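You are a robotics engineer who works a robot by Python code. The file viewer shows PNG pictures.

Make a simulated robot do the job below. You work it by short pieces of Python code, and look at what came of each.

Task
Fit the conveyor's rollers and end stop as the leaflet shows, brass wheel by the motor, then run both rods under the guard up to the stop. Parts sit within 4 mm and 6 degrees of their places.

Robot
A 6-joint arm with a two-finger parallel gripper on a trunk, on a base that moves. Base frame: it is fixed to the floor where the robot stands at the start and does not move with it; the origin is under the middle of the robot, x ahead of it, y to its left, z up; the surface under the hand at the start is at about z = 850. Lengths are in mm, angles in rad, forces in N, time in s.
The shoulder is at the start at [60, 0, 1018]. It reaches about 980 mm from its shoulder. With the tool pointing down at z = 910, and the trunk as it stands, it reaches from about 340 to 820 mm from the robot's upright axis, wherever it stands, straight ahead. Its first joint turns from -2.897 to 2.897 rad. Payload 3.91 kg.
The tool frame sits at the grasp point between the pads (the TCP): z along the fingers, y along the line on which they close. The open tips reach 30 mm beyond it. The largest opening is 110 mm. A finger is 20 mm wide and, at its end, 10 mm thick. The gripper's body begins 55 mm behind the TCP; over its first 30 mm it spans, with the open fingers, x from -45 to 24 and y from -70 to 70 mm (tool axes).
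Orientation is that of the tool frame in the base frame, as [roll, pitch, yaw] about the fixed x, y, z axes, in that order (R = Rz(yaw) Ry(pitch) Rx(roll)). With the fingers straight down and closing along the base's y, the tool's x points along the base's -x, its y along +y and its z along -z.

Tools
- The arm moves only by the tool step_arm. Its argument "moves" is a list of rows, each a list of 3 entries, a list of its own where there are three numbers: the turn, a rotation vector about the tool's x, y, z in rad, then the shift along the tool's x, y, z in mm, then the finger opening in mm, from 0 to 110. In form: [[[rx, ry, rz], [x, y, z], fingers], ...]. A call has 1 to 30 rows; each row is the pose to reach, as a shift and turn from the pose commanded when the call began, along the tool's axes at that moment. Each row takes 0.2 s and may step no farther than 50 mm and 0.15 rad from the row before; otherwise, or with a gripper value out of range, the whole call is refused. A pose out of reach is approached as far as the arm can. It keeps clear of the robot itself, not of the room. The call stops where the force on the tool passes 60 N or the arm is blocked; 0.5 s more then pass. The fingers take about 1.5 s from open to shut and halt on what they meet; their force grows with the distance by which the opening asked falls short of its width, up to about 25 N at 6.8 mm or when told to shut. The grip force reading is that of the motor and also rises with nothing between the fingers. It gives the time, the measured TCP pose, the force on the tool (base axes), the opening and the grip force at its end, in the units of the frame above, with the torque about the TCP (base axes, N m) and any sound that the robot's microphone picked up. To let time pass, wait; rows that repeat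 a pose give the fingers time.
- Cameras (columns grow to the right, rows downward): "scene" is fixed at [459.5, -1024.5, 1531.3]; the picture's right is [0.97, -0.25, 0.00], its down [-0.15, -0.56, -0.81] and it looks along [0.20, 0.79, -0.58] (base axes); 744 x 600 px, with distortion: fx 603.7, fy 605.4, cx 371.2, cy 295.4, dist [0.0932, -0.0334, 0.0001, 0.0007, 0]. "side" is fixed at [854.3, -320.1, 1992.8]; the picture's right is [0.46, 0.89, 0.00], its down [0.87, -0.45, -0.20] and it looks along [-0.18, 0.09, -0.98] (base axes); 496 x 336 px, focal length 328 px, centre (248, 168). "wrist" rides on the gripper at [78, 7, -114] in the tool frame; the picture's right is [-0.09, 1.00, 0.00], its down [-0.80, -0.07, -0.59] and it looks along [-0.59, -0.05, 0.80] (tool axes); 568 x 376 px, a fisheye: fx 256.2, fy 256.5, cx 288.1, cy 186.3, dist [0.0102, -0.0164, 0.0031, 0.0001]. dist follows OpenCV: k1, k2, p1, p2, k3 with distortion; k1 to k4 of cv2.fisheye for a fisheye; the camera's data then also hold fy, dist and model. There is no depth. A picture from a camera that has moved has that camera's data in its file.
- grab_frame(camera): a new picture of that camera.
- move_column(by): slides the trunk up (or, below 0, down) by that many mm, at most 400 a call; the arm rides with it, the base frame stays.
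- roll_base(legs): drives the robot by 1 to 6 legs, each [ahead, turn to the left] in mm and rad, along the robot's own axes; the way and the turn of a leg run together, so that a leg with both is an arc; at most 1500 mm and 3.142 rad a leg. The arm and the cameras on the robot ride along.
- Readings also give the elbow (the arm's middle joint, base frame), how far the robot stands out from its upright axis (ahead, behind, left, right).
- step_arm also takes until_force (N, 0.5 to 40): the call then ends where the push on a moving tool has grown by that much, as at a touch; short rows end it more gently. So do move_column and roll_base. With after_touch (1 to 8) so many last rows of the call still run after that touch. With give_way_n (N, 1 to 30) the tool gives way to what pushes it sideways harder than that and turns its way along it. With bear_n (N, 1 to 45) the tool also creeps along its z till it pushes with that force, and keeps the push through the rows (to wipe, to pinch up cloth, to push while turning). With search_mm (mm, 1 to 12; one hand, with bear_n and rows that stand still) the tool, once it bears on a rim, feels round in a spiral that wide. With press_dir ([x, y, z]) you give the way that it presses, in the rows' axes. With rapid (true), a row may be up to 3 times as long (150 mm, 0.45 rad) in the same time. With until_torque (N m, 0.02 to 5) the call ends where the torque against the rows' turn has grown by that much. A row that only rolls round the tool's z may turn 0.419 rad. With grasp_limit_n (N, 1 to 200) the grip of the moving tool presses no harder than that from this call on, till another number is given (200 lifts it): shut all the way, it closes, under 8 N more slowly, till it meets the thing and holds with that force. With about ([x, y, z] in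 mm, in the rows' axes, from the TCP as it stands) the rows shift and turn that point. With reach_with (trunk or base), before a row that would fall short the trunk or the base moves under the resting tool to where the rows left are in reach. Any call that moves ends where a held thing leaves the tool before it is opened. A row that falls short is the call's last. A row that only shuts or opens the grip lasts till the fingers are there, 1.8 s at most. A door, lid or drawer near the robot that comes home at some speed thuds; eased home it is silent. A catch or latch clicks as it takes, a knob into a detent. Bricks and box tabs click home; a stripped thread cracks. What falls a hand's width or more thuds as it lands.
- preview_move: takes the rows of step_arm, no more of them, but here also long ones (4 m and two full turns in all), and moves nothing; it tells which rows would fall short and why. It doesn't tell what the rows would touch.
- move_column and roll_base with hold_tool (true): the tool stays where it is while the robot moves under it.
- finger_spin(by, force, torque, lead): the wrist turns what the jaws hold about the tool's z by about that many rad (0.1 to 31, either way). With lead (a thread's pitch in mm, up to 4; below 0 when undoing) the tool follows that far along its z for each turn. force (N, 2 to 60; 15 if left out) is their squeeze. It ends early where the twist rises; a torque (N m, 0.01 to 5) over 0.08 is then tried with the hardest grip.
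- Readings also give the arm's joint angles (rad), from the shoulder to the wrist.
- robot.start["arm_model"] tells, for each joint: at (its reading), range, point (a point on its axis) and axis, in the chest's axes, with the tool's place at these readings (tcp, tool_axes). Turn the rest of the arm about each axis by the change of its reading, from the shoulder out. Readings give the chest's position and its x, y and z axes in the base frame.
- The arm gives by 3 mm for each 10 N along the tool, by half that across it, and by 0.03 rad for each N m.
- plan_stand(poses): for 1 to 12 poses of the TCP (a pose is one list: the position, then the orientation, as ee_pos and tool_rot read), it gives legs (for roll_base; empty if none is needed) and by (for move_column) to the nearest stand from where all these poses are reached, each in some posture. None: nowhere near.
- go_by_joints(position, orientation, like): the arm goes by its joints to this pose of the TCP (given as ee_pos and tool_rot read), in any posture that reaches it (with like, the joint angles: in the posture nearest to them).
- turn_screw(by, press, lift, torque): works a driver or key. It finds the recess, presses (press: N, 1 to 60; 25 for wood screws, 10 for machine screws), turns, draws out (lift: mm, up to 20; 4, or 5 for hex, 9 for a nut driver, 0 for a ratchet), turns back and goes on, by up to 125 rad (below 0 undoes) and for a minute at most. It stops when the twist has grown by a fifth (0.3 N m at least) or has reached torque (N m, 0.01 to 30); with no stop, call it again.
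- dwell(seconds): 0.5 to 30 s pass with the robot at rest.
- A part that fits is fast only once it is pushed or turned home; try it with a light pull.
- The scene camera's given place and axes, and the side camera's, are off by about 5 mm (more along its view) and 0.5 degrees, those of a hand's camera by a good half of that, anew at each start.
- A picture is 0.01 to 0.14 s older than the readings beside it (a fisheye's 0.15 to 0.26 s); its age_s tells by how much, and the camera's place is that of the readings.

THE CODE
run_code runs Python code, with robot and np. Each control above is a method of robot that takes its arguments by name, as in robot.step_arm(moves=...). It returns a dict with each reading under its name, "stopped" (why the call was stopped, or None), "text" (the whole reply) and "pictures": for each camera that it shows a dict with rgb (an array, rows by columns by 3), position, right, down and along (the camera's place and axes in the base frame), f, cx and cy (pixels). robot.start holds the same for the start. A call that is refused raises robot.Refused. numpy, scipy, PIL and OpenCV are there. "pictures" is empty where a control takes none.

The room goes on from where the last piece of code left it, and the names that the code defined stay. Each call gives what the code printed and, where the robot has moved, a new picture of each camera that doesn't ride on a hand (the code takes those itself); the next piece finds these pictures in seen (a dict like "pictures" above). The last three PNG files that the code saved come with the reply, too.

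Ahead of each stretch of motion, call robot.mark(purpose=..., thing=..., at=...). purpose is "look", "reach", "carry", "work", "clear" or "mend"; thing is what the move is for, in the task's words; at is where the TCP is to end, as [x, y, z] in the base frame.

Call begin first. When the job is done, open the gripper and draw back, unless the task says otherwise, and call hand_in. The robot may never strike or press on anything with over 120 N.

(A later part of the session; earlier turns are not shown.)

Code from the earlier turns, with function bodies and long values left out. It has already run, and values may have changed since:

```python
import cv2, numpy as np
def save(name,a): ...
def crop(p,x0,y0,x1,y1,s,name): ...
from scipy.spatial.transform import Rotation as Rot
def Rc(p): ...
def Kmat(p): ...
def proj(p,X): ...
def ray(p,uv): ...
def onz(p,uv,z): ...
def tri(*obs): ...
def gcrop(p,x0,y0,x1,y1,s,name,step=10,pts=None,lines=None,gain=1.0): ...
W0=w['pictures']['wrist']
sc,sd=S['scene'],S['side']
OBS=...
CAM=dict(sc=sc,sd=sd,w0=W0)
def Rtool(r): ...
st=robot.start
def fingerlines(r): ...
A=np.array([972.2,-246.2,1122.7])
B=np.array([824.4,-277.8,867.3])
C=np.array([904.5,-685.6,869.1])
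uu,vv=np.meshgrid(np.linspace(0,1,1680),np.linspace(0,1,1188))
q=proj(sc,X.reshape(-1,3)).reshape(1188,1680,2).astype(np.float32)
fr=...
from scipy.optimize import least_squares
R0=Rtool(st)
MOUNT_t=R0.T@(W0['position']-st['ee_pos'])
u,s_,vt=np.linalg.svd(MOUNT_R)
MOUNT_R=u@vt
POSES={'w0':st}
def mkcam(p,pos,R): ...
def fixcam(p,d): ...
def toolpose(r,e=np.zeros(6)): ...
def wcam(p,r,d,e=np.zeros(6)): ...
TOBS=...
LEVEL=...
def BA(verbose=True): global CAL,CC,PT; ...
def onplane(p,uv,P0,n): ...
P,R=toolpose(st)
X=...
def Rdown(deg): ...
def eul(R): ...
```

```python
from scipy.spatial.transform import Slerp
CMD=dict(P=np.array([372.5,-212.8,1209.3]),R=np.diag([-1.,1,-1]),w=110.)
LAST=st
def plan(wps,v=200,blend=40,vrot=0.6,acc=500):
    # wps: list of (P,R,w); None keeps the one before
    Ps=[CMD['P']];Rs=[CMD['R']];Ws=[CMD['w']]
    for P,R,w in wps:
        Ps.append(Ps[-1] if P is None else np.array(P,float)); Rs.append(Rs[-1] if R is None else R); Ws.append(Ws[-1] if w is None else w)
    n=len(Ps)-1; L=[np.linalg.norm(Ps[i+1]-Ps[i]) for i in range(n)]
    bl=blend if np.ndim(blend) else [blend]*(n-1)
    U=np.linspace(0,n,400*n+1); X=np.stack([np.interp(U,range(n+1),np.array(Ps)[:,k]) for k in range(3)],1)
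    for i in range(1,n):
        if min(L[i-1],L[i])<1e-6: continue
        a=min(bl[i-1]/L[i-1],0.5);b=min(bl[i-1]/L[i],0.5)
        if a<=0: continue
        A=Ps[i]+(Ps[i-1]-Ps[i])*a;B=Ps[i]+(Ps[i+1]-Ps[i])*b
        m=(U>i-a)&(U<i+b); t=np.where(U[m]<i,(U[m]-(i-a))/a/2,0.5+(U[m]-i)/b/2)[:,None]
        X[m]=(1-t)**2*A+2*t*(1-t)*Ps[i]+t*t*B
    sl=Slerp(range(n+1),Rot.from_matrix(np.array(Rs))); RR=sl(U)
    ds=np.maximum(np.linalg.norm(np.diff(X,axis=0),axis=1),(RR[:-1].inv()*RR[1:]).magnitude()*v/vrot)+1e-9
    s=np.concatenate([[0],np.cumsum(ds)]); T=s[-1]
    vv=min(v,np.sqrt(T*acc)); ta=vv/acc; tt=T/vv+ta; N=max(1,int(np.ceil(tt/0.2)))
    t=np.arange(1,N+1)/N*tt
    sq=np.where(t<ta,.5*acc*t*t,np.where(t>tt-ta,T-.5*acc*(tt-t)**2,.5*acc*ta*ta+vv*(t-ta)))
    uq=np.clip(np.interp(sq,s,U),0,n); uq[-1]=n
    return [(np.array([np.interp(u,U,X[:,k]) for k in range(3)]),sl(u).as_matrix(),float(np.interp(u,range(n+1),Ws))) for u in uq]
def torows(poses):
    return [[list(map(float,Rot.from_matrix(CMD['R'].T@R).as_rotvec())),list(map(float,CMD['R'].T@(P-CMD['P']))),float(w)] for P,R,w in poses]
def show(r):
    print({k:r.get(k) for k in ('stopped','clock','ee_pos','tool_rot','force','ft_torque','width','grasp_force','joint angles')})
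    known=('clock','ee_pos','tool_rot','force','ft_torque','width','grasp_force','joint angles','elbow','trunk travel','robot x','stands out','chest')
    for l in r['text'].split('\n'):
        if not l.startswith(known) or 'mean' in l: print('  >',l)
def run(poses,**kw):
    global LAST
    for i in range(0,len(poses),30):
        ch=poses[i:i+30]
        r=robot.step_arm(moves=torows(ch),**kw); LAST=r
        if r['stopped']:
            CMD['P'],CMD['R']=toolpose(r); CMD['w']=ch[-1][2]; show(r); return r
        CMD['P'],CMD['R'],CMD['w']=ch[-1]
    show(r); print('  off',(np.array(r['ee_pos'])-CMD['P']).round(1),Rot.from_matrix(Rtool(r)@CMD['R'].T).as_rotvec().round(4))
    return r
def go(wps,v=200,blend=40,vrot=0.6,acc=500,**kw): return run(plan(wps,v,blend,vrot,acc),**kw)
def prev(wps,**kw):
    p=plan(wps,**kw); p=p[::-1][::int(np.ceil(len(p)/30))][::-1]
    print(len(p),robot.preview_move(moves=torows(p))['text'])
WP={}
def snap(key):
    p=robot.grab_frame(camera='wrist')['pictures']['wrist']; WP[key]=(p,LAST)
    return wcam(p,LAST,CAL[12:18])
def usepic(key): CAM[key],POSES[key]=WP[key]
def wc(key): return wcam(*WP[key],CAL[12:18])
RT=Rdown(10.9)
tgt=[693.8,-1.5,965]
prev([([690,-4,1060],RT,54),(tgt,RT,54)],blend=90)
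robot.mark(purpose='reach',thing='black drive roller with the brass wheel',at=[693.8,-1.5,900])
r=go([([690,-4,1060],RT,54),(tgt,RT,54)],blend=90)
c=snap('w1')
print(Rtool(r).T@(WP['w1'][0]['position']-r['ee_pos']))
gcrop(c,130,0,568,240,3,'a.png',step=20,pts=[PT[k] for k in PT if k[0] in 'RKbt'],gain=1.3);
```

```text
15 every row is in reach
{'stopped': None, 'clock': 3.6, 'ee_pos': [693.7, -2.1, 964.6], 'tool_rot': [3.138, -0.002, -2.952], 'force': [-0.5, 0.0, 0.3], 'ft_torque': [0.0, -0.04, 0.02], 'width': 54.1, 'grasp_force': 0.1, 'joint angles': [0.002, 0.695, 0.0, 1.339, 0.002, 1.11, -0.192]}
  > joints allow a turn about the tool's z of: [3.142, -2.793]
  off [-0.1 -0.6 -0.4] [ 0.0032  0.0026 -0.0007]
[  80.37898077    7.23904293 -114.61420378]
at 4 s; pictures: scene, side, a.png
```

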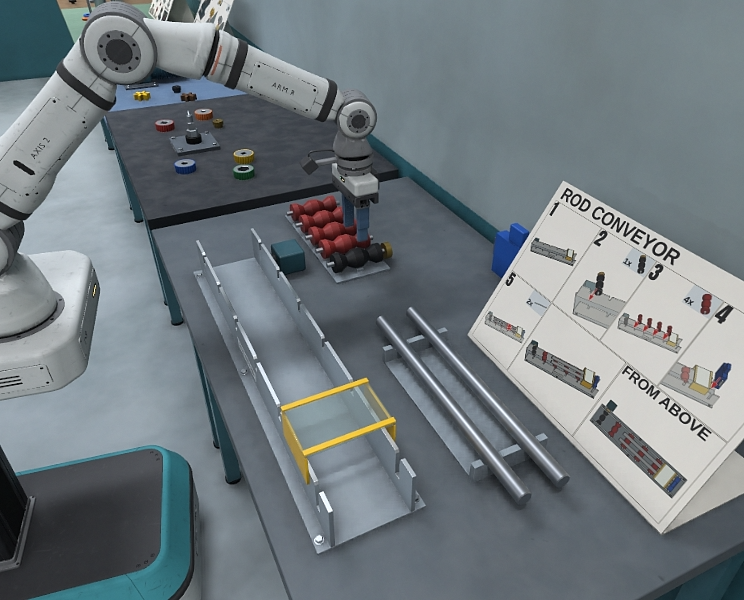

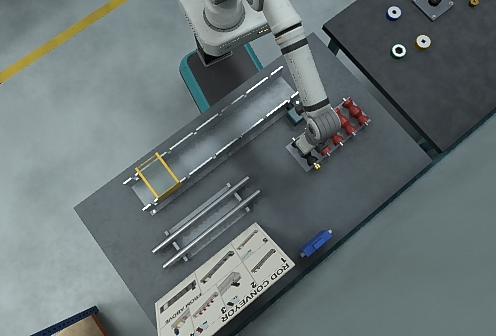

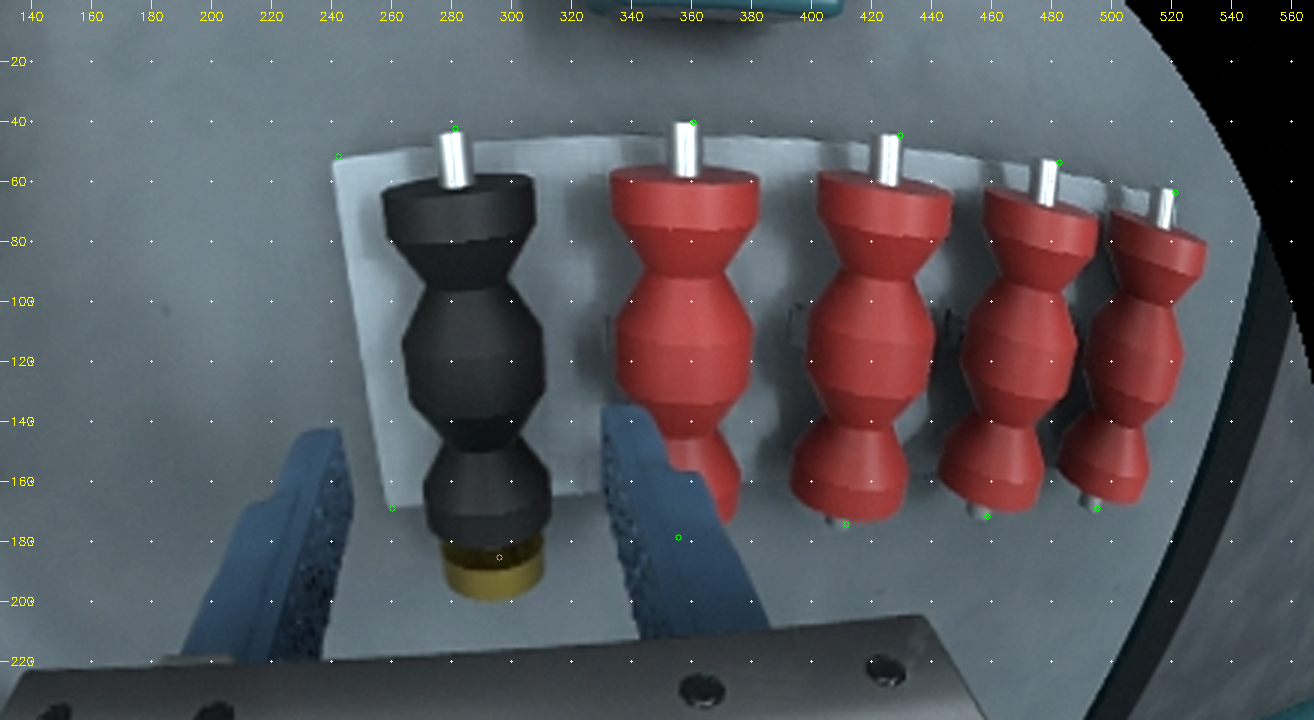

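```python
AM=st['arm_model']
def FK(q,chest=(0,0,1018.4),yaw=0):
    P=np.array(AM['tcp'],float); R=np.array(AM['tool_axes'],float).T
    for i in range(6,-1,-1):
        ax=np.array(AM['axis'][i],float)
        if not ax.any(): continue
        M=Rot.from_rotvec(ax/np.linalg.norm(ax)*(q[i]-AM['at'][i])).as_matrix(); pt=np.array(AM['point'][i])
        P=pt+M@(P-pt); R=M@R
    Z=Rot.from_euler('z',yaw).as_matrix()
    return Z@P+chest,Z@R
for k,(p,r) in dict(w0=(W0,st),**WP).items():
    P,R=FK(r['joint angles']); print(k,'FK',P.round(1),np.round(eul(R),4),'read',r['ee_pos'],r['tool_rot'],r['chest position'],r['trunk travel left (down, up)'])
    Rp=Rc(p).T@MOUNT_R; print('  from cam',(p['position']-Rp@[78,7,-114]).round(1),np.round(eul(Rp),4))
for i in range(3):
    g=robot.grab_frame(camera='wrist'); print(g.keys(),g['pictures']['wrist']['position'],g['pictures']['wrist']['along'])
gcrop(c,230,30,400,210,6,'a.png',step=10,gain=1.5)
gcrop(c,385,30,545,185,6,'b.png',step=10,gain=1.3)
gcrop(seen['scene'],320,190,400,285,10,'c.png',step=10,gain=1.3);
```

```text
w0 FK [ 372.6 -213.4 1209.9] [-3.1401  0.0021 -3.1416] read [372.2, -212.4, 1209.5] [3.141, -0.001, -3.141] [-0.9, 0.1, 1018.6] [-443.0, 167.0]
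  from cam [ 372.1 -214.7 1209.8] [ 3.141 -0.001 -3.141]
w1 FK [692.5  -0.9 965.1] [ 3.1394 -0.002  -2.9525] read [693.7, -2.1, 964.6] [3.138, -0.002, -2.952] [-0.7, 0.2, 1018.6] [-443.0, 167.0]
  from cam [691.2  -2.5 965.1] [ 3.14   -0.0032 -2.9506]
dict_keys(['stopped', 'text', 'taken', 'pictures']) [ 613.7  -10.5 1079.4] [ 0.5894  0.0617 -0.8055]
dict_keys(['stopped', 'text', 'taken', 'pictures']) [ 613.7  -10.5 1079.4] [ 0.5894  0.0617 -0.8055]
dict_keys(['stopped', 'text', 'taken', 'pictures']) [ 613.7  -10.5 1079.4] [ 0.5894  0.0617 -0.8055]
at 4 s; pictures: a.png, b.png, c.png
```

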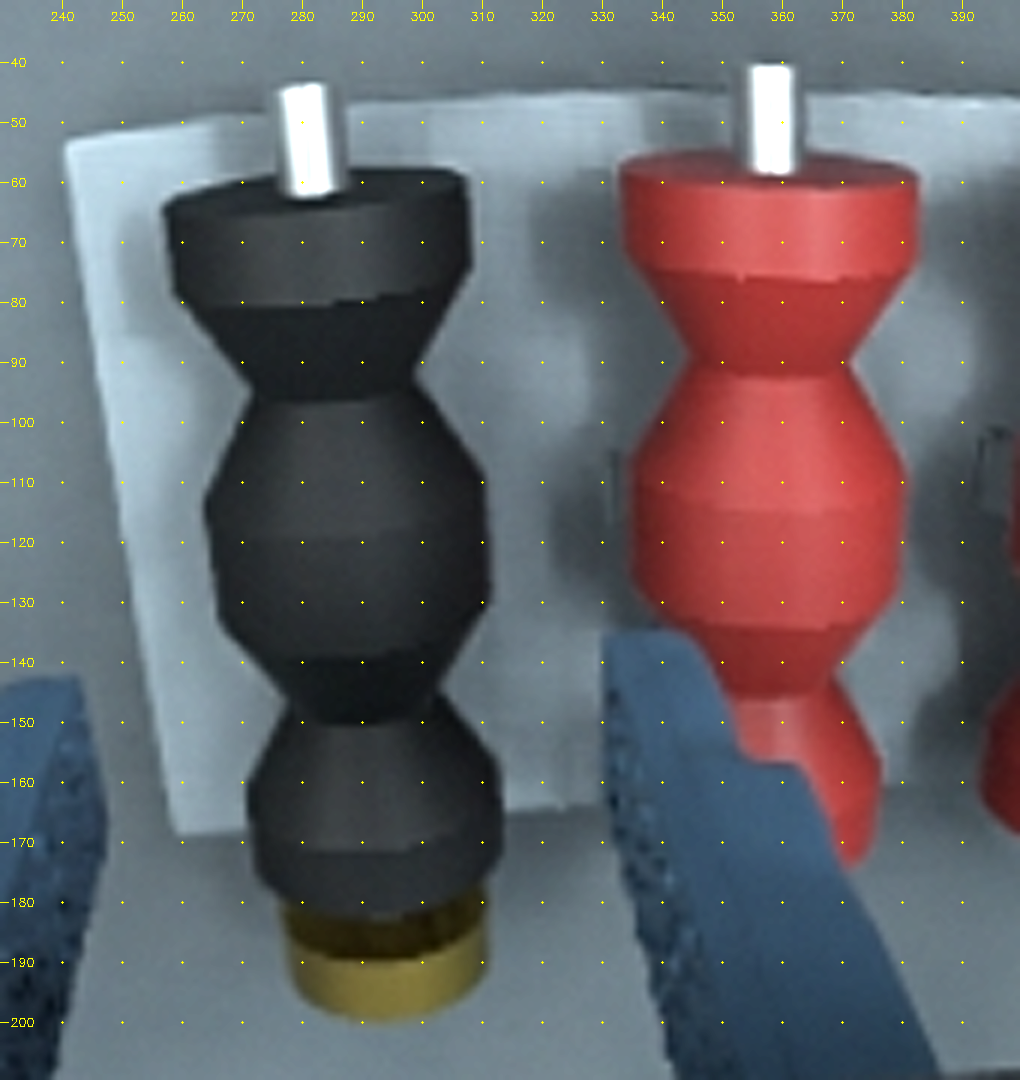

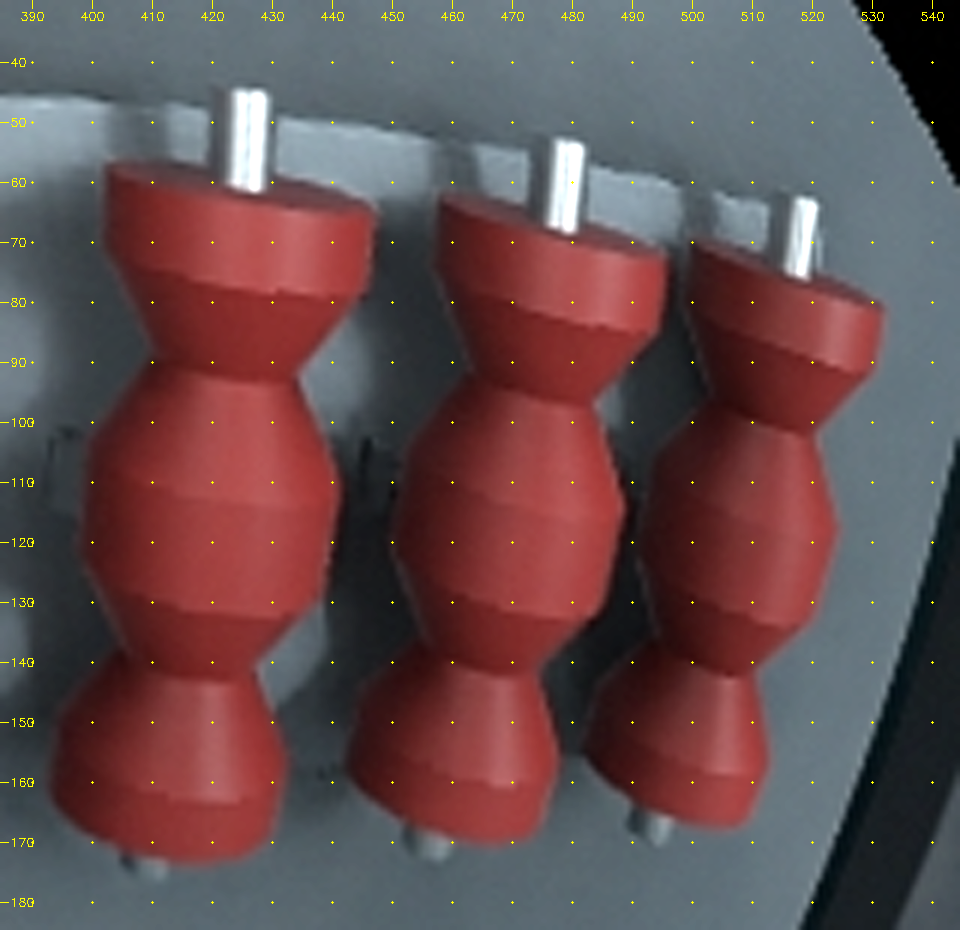

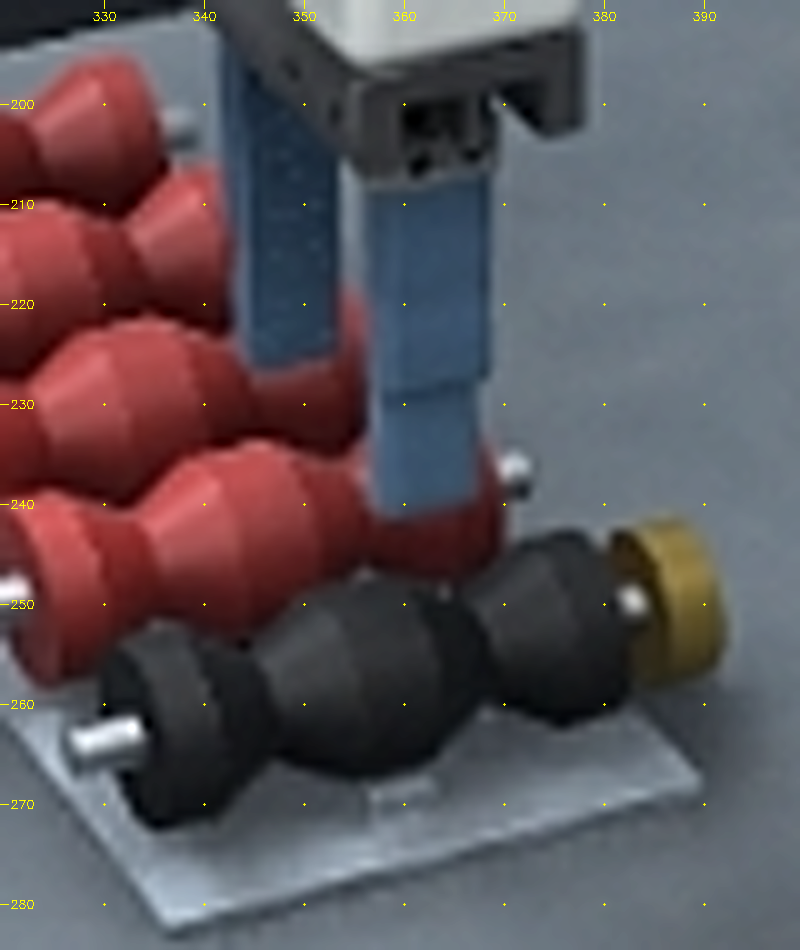

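```python
def bestpose(p,r,cmd=None):
    Rp=Rc(p).T@MOUNT_R; u,_,vt=np.linalg.svd(Rp); Rp=u@vt
    Ps=[np.array(r['ee_pos']),p['position']-Rp@[78.3,6.5,-114.3]]; Rs=[Rtool(r),Rp]
    if cmd is not None: Ps.append(cmd[0]); Rs.append(cmd[1])
    return dict(ee_pos=np.mean(Ps,0),tool_rot=eul(Rot.from_matrix(np.array(Rs)).mean(weights=[1,1,.3][:len(Rs)]).as_matrix()),width=r['width'])
def snap(key):
    p=robot.grab_frame(camera='wrist')['pictures']['wrist']; WP[key]=(p,bestpose(p,LAST,(CMD['P'],CMD['R'])))
    return wc(key)
WP['w1']=(WP['w1'][0],bestpose(*WP['w1'],(CMD['P'],CMD['R'])))
WP['w0']=(W0,bestpose(W0,st,(np.array([372.7,-213.1,1209.3]),np.diag([-1.,1,-1]))))
usepic('w0');usepic('w1')
for k,uv in dict(K0n=(280.6,43.2),R1n=(358,40.2),R2n=(425.3,44.3),R3n=(477.8,52.7),R4n=(517,62.2),R2f=(408.7,173.5),R3f=(455.8,170.6),R4f=(493,167.8),tray1=(240.4,53.5),tray2=(258.3,168.8)).items(): OBS[k]['w1']=uv
TOBS+=[('w1','w1',(10,-27,30),(242.8,142.3)),('w1','w1',(-10,-27,30),(247.7,169)),('w1','w1',(10,27,30),(330.2,135.2)),('w1','w1',(-10,27,30),(330.7,162)),
 ('sc','w1',(10,-36,30),(357.6,241.6)),('sc','w1',(-10,-36,30),(367.5,240.2)),('sc','w1',(10,27,30),(344.5,226.6)),('sc','w1',(-10,27,30),(353.5,225.2))]
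BA()
c=CC['w1']
def silpt(c,C,a,t,r,sg):
    Q=C+a*t; v=Q-c['position']; v=v-a*(v@a); d=np.linalg.norm(v); v/=d; n=np.cross(a,v)
    return Q+r*(sg*n*np.sqrt(1-(r/d)**2)-v*r/d)
for nm,l,rr in [('end',(256.8,64),(307.7,60.5)),('fl',(258.7,78.5),(308.4,74.5)),('gr',(271.5,94),(298.5,91.7)),('b0',(263.6,114),(310.7,110)),('b1',(266,132),(311.7,128)),('gr',(278,147),(302,145)),('fl',(270.7,163),(313.5,159)),('end',(272,172),(313.5,168)),('ax',(275,44),(286.3,43))]:
    z=PT['K0n'][2]+1.5; A=onz(c,l,z);B=onz(c,rr,z); print(nm,((A+B)/2).round(1),np.linalg.norm(A-B).round(1),(-RT.T@((A+B)/2-PT['K0n'])).round(1))
```

```text
cost 45.325262130079224 307 156
[[-3.3 -1.1  2.6  2.6 -2.3 -5.3]
 [ 4.7 -1.3  3.7  1.2 -5.9 -0.8]
 [ 0.1  2.2  0.9 -3.1 -1.8  0.2]]
[[1.9 1.4 2.2 1.3 1.6 2.1]
 [3.7 2.9 2.2 2.6 3.1 1.9]
 [0.4 0.4 0.4 2.2 1.9 1.7]]
w0 [ 0.1 -0.3 -0.4 -0.9  0.2  0.5]
w1 [-0.1  0.2  0.4  1.   0.2 -0.7]
N0 [389.5  71.6 918.8] [0.9 1.3 0.9] sc:0.6 sd:0.3 w0:0.4
N1 [401.1  11.9 918.8] [0.8 1.1 0.9] sc:0.3 sd:0.2 w0:0.1
N2 [421.7 -96.8 918.7] [0.8 0.9 0.9] sc:0.4 sd:0.4 w0:0.2
N3 [ 443.  -204.6  918.7] [0.8 0.9 0.9] sc:0.5 sd:0.2 w0:0.3
N4 [ 464.  -311.9  918.7] [1.  1.  0.9] sd:0.1 w0:0.1
N5 [ 485.7 -419.9  918.7] [1.1 1.2 0.9] sd:0.1 w0:0.1
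NS [ 512.2 -558.6  918.7] [1.1 1.3 0.9] sc:0.1 sd:0.2
NE [ 519.2 -595.7  918.8] [1.1 1.3 0.9] sc:0.2 sd:0.5 w0:0.2
F0 [497.7  92.9 918.8] [0.9 1.3 0.9] sc:0.6 sd:0.1 w0:0.3
F1 [508.6  32.6 918.7] [0.8 1.2 0.9] sc:0.1 sd:0.5 w0:0.2
F2 [530.3 -76.6 918.7] [0.9 1.4 0.9] sc:0.1 sd:0.1
F3 [ 550.8 -183.6  918.6] [0.8 0.9 0.9] sc:0.4 sd:0.3 w0:0.5
F4 [ 571.5 -291.3  918.7] [0.9 0.9 0.9] sc:0.2 sd:0.4 w0:0.1
F5 [ 592.7 -398.9  918.7] [1.3 1.2 0.9] sd:0.1 w0:0.1
FS [ 620.5 -537.3  918.8] [1.2 1.3 0.9] sc:0.1 sd:0.3
FE [ 627.4 -574.6  918.8] [1.3 1.3 0.9] sc:0.3 sd:0.7
K0n [630.7 -13.1 877.2] [0.6 0.6 1. ] sc:0.6 sd:0.4 w1:0.2
R1n [619.7  45.  877.2] [0.7 0.7 1. ] sc:0.6 sd:0.3 w1:0.2
R2n [608.5 102.8 877.2] [0.7 0.8 1. ] sc:0.3 sd:0.1 w0:0.1 w1:0.1
R3n [597.3 160.8 877.3] [0.8 1.1 1. ] sc:0.3 sd:0.6 w0:0.5 w1:0.4
R4n [586.  219.4 877.3] [0.8 1.3 1. ] sc:0.3 sd:0.6 w0:0.7 w1:0.5
R1f [745.7  67.7 877.2] [1.1 1.5 1. ] sc:0.1 sd:0.1
R2f [733.8 126.5 877.2] [0.9 1.  1. ] sc:0.1 sd:0.1 w1:0.1
R3f [722.8 186.  877.2] [0.9 1.2 1. ] sc:0.1 sd:0.1 w1:0.1
R4f [711.2 244.8 877.2] [1.  1.5 1. ] sc:0.3 sd:0.1 w1:0.2
brass [761.2  11.1 875. ] [1.3 2.1 2. ] sc:0.4 sd:0.8
rod1a [ 685.2 -219.8  879.5] [1.  1.1 1.2] sc:0.3 sd:0.6 w0:0.2
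rod1b [ 761.9 -612.2  879.6] [1.6 1.4 1.2] sc:0.3 sd:0.7
rod2a [ 744.4 -207.8  879.4] [1.2 1.5 1.2] sc:0.4 sd:0.6
rod2b [ 820.8 -600.9  879.5] [1.7 1.4 1.2] sc:0.1 sd:0.2
tab [ 977.8 -130.5  971.2] [1.5 1.8 1.8] sc:0.0 sd:0.0
stopc1 [958.7 -81.9 937.8] [1.5 1.8 1.9] sc:0.2 sd:0.4
stopc2 [979.9 -77.3 937.9] [1.5 1.9 1.9] sc:0.1 sd:0.2
stopb1 [957.5 -81.  852.2] [1.6 1.9 2.1] sc:0.1 sd:0.1
leafBL [ 828.8 -267.4  855. ] [1.4 1.7 1.9] sc:0.1 sd:0.3
leafTL [ 977.3 -237.4 1114.5] [1.6 1.7 1.5] sc:0.1 sd:0.2
leafBR [ 909.8 -679.6  854.2] [2.1 1.6 2. ] sc:0.2 sd:0.6
g1 [ 484.2 -450.4  952.5] [0.9 1.1 1.1] sc:0.2 sd:0.1 w0:0.2
g2 [ 606.2 -425.2  950.6] [1.1 1.5 1.6] sc:0.1 sd:0.3
tray1 [643.7 -47.  852.4] [0.7 0.7 1.2] sc:0.2 sd:0.4 w0:0.4 w1:0.2
tray2 [758.6 -25.1 855.3] [0.9 0.7 1.2] sc:0.1 sd:0.1 w1:0.0
tabc [931.8 394.3 847.3] [1.7 3.3 2.7] sc:0.0 sd:0.0
end [645.1 -10.4 878.7] 38.8 [14.6  0.1  1.5]
fl [656.4  -8.3 878.7] 38.6 [26.1  0.2  1.5]
gr [669.9  -5.8 878.7] 21.5 [39.8  0.3  1.5]
b0 [685.9  -2.5 878.7] 38.7 [56.2  0.1  1.5]
b1 [702.    0.6 878.7] 38.9 [72.6  0.1  1.5]
gr [717.2   3.2 878.7] 21.1 [88.   0.4  1.5]
fl [732.2   6.7 878.7] 39.1 [103.4  -0.2   1.5]
end [741.7   8.3 878.7] 38.7 [113.1  -0.    1.5]
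ax [630.7 -12.9 878.7] 8.4 [ 0.1 -0.2  1.5]
at 4 s; pictures: none, as the robot has not moved
```

```python
def grip(w,n=1,**kw): return run([(CMD['P'],CMD['R'],w)]*n,**kw)
RT=Rdown(11.0)
r=go([([694.3,-0.8,897],RT,54)],v=90,acc=300)
c=snap('w2')
r=grip(25,2)
c3=snap('w3')
gcrop(c,200,20,400,240,5,'a.png',step=10,gain=1.6)
gcrop(c3,200,20,400,240,5,'b.png',step=10,gain=1.6);
```

```text
{'stopped': None, 'clock': 5.2, 'ee_pos': [694.9, -0.8, 896.5], 'tool_rot': [3.138, -0.002, -2.951], 'force': [0.5, 0.1, 0.4], 'ft_torque': [-0.02, 0.01, 0.0], 'width': 54.1, 'grasp_force': 0.1, 'joint angles': [0.003, 0.778, 0.0, 1.386, 0.002, 0.979, -0.194]}
  > joints allow a turn about the tool's z of: [3.142, -2.793]
  off [ 0.6  0.  -0.5] [ 0.0031  0.0026 -0.0014]
{'stopped': None, 'clock': 6.2, 'ee_pos': [695.0, -0.5, 896.4], 'tool_rot': [3.137, -0.002, -2.951], 'force': [-0.8, 1.0, -0.2], 'ft_torque': [0.01, 0.06, -0.1], 'width': 39.6, 'grasp_force': 25.1, 'joint angles': [0.003, 0.778, 0.0, 1.384, 0.003, 0.981, -0.195]}
  > mean force: [0.21, 0.8, 0.4]
  > joints allow a turn about the tool's z of: [3.142, -2.793]
  off [ 0.7  0.3 -0.6] [ 0.0041  0.0028 -0.0014]
at 6 s; pictures: scene, side, a.png, b.png
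```

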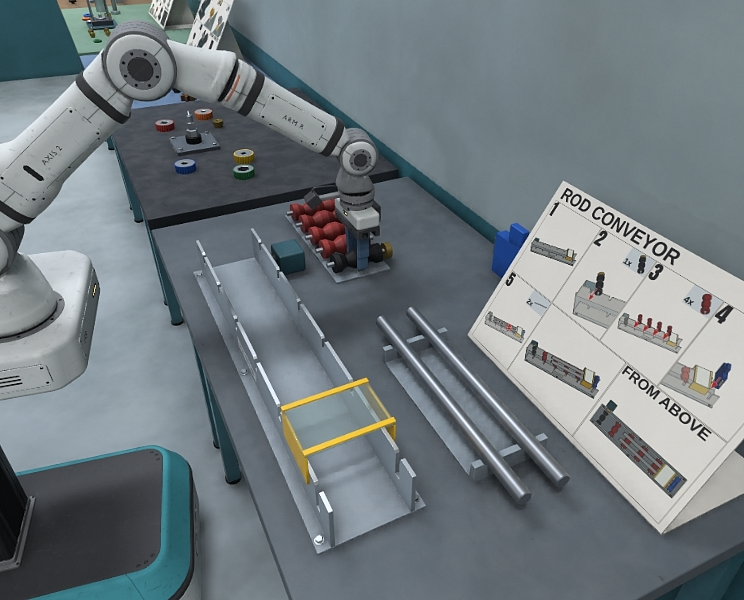

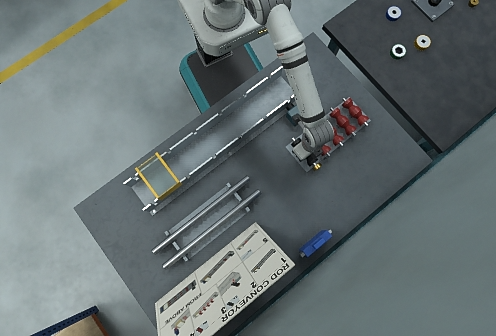

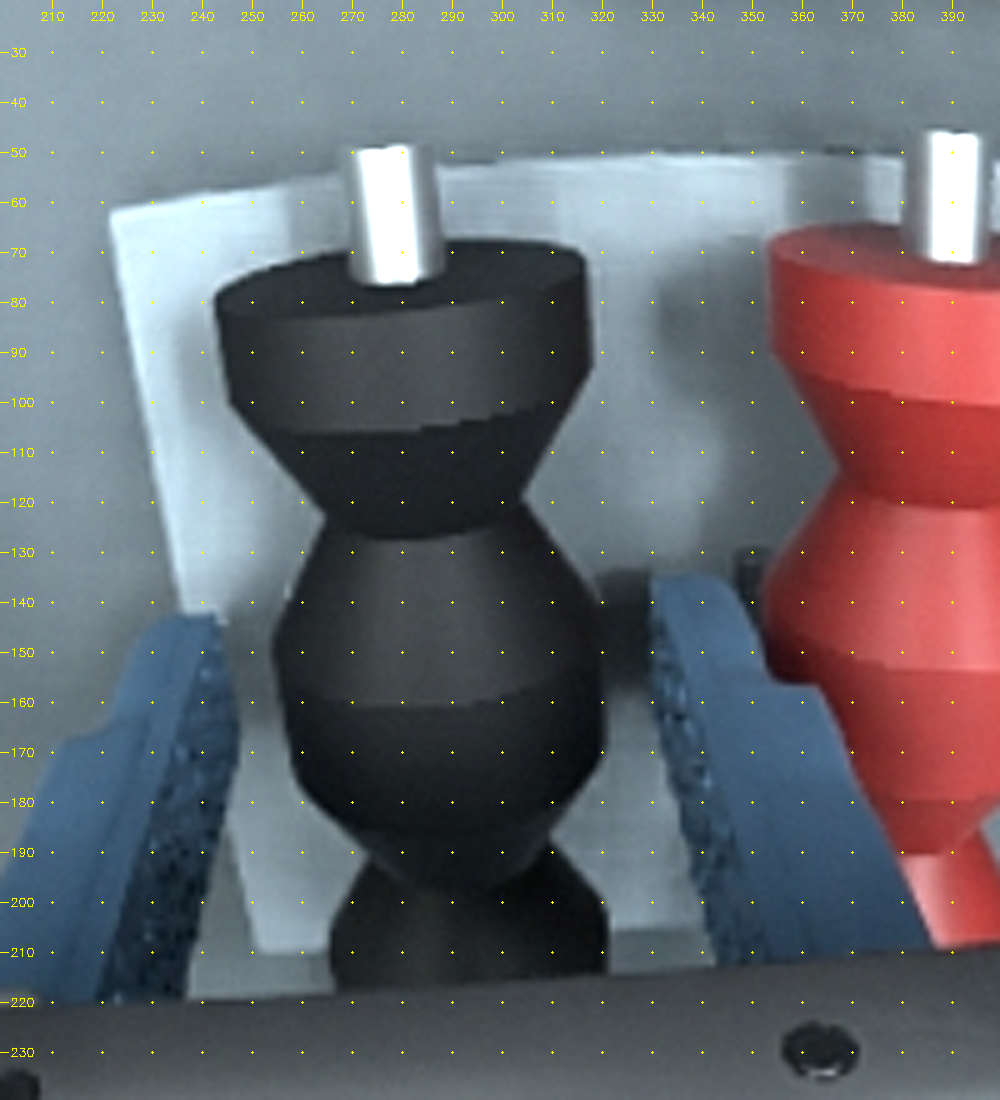

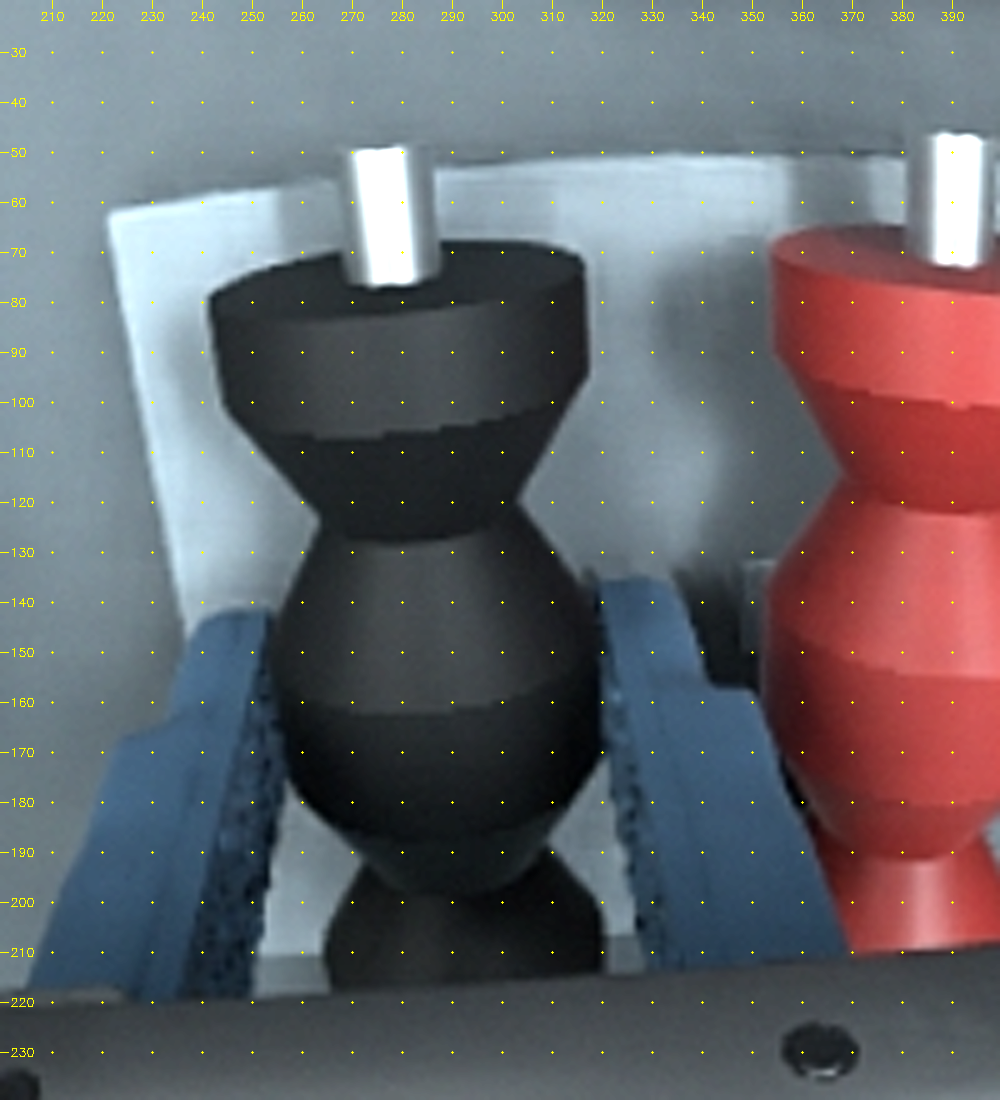

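```python
usepic('w2')
OBS['K0n']['w2']=(277.3,48.7); OBS['R1n']['w2']=(389.5,45.7); OBS['tray1']['w2']=(221.3,62); OBS['tray2']['w2']=(251,210.3)
RC=Rdown(11.1)
robot.mark(purpose='carry',thing='black drive roller with the brass wheel',at=[454.8,22.6,925])
r=go([([694.3,-0.8,1005],RT,None),([454.8,22.6,1010],RC,None),([454.8,22.6,968],RC,None)],blend=[55,35],v=180)
c=snap('w4')
gcrop(c,180,10,400,230,5,'a.png',step=10,gain=1.3,pts=[PT[k] for k in PT if k[0] in 'NF'])
gcrop(c,0,0,568,260,2.5,'b.png',step=20,gain=1.2,pts=[PT[k] for k in PT if k[0] in 'NF']);
```

```text
{'stopped': None, 'clock': 9.2, 'ee_pos': [456.0, 20.9, 967.0], 'tool_rot': [3.138, -0.002, -2.952], 'force': [0.2, 0.8, -3.2], 'ft_torque': [0.04, 0.0, -0.02], 'width': 39.6, 'grasp_force': 25.0, 'joint angles': [-0.054, 0.173, 0.0, 2.176, 0.002, 0.796, -0.136]}
  > joints allow a turn about the tool's z of: [3.142, -2.793]
  off [ 1.2 -1.7 -1. ] [ 0.0031  0.0026 -0.0041]
at 9 s; pictures: scene, side, a.png, b.png
```

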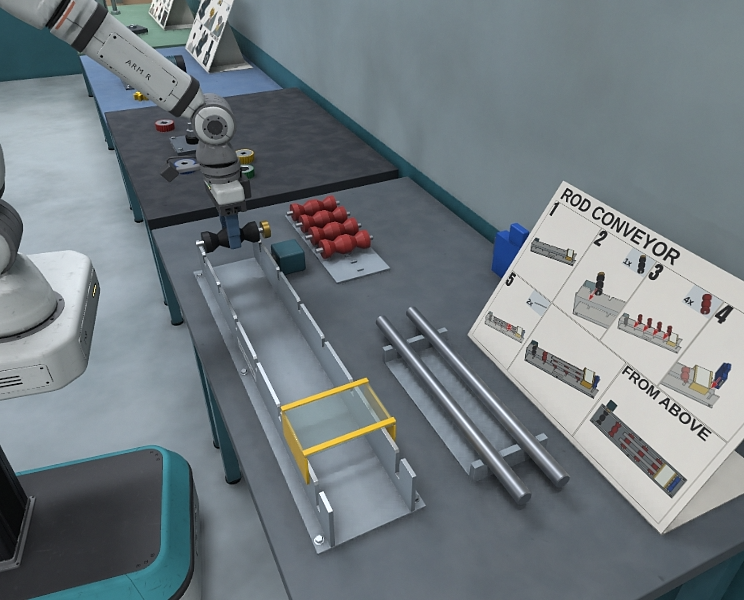

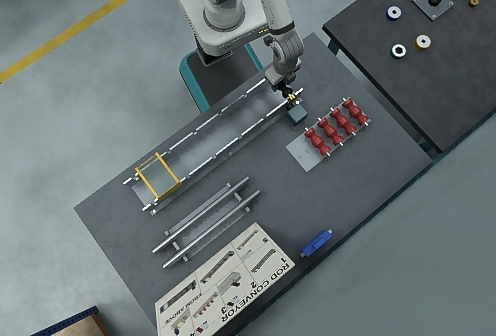

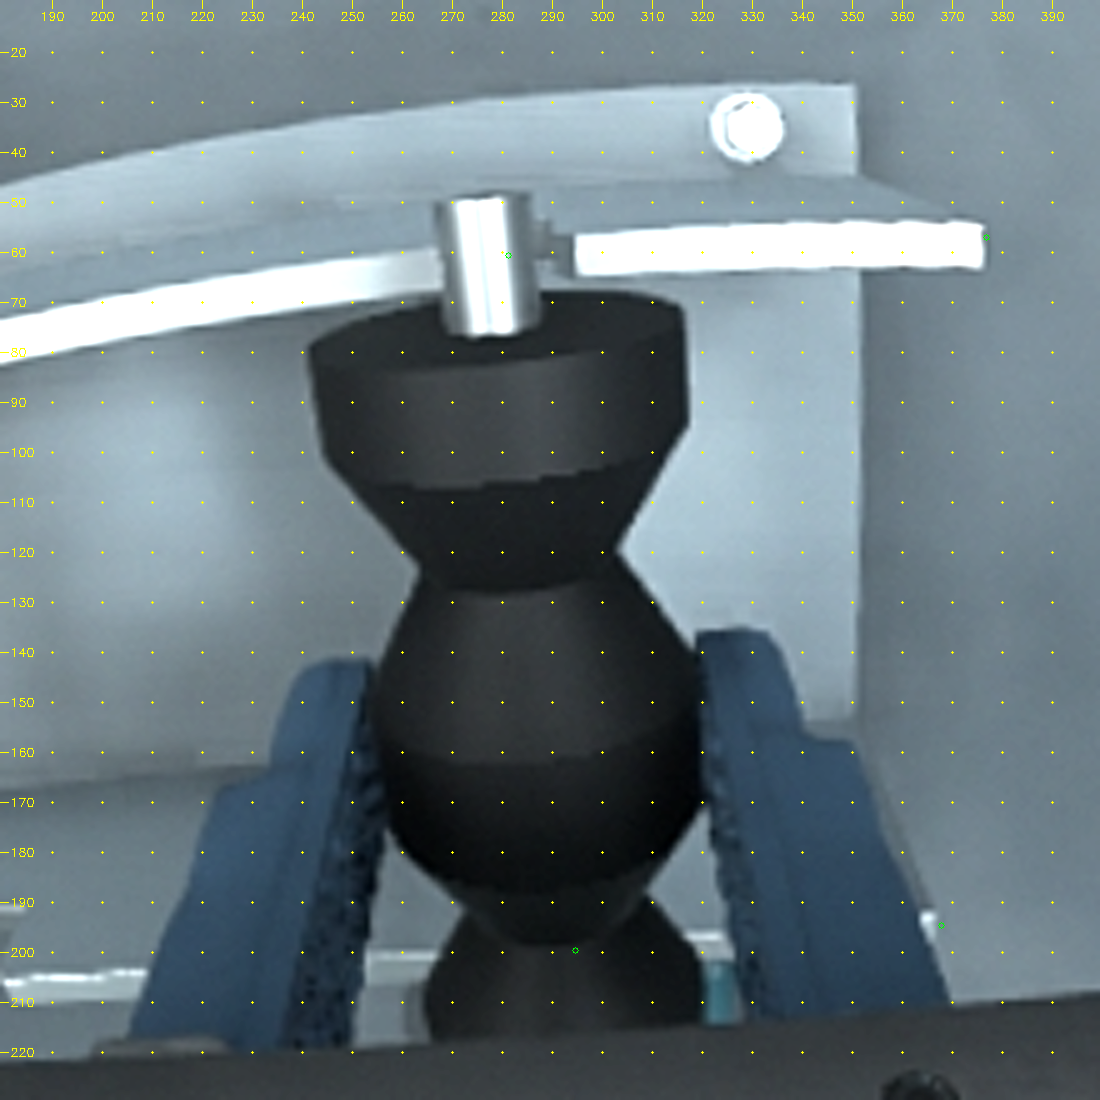

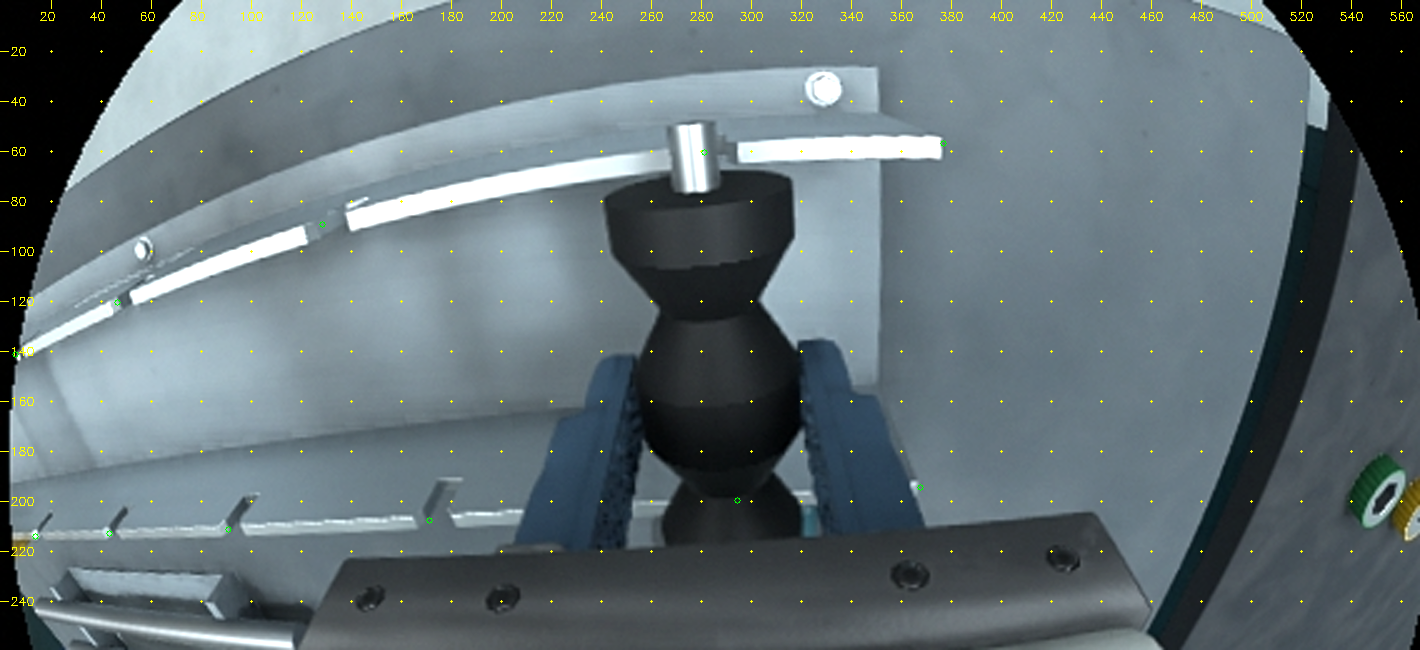

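```python
gcrop(c,0,70,200,225,7,'a.png',step=10,gain=1.1)
gcrop(seen['scene'],185,205,290,275,12,'b.png',step=10,gain=1.3)
PROF=[(-64,4),(-50,4),(-50,20),(-39,20),(-24,11),(-9,20),(9,20),(24,11),(39,20),(50,20),(50,4),(64,4)]
def rollerlines(c,C,a):
    L=[[silpt(c,C,a,t,r,sg) for t,r in PROF] for sg in (-1,1)]
    n=np.cross(a,[0,0,1.]);n/=np.linalg.norm(n);m=np.cross(a,n)
    L.append([C-50*a+20*(n*np.cos(t)+m*np.sin(t)) for t in np.linspace(0,2*np.pi,25)])
    return L
P,R=toolpose(WP['w4'][1])
pts=[(-64,4,(266.5,49.8),(285.8,48)),(-50,20,(241.3,79.5),(316.5,73)),(-39,20,(244.3,101),(317.4,94.3)),(-24,11,(263.5,124),(302.7,120))]
def f(x):
    C=P+R@x[:3]; a=-R[:,0]; o=[]
    for t,r,l,rr in pts: o+=list(proj(c,silpt(c,C,a,t,r,-1))[0]-l)+list(proj(c,silpt(c,C,a,t,r,1))[0]-rr)
    return o
o=least_squares(f,[0,0,22]); print(o.x,np.round(o.fun,1))
gcrop(c,220,30,360,220,6,'c.png',step=10,gain=1.3,lines=rollerlines(c,P+R@o.x,-R[:,0]));
```

```text
[ 1.23168782 -0.14706967 21.00902691] [ 1.5  0.3 -2.   0.5 -0.9  1.6  0.8  0.1 -0.7 -0.   0.9 -1.1  0.3 -0.7  0.4 -0.8]
at 9 s; pictures: a.png, b.png, c.png
```

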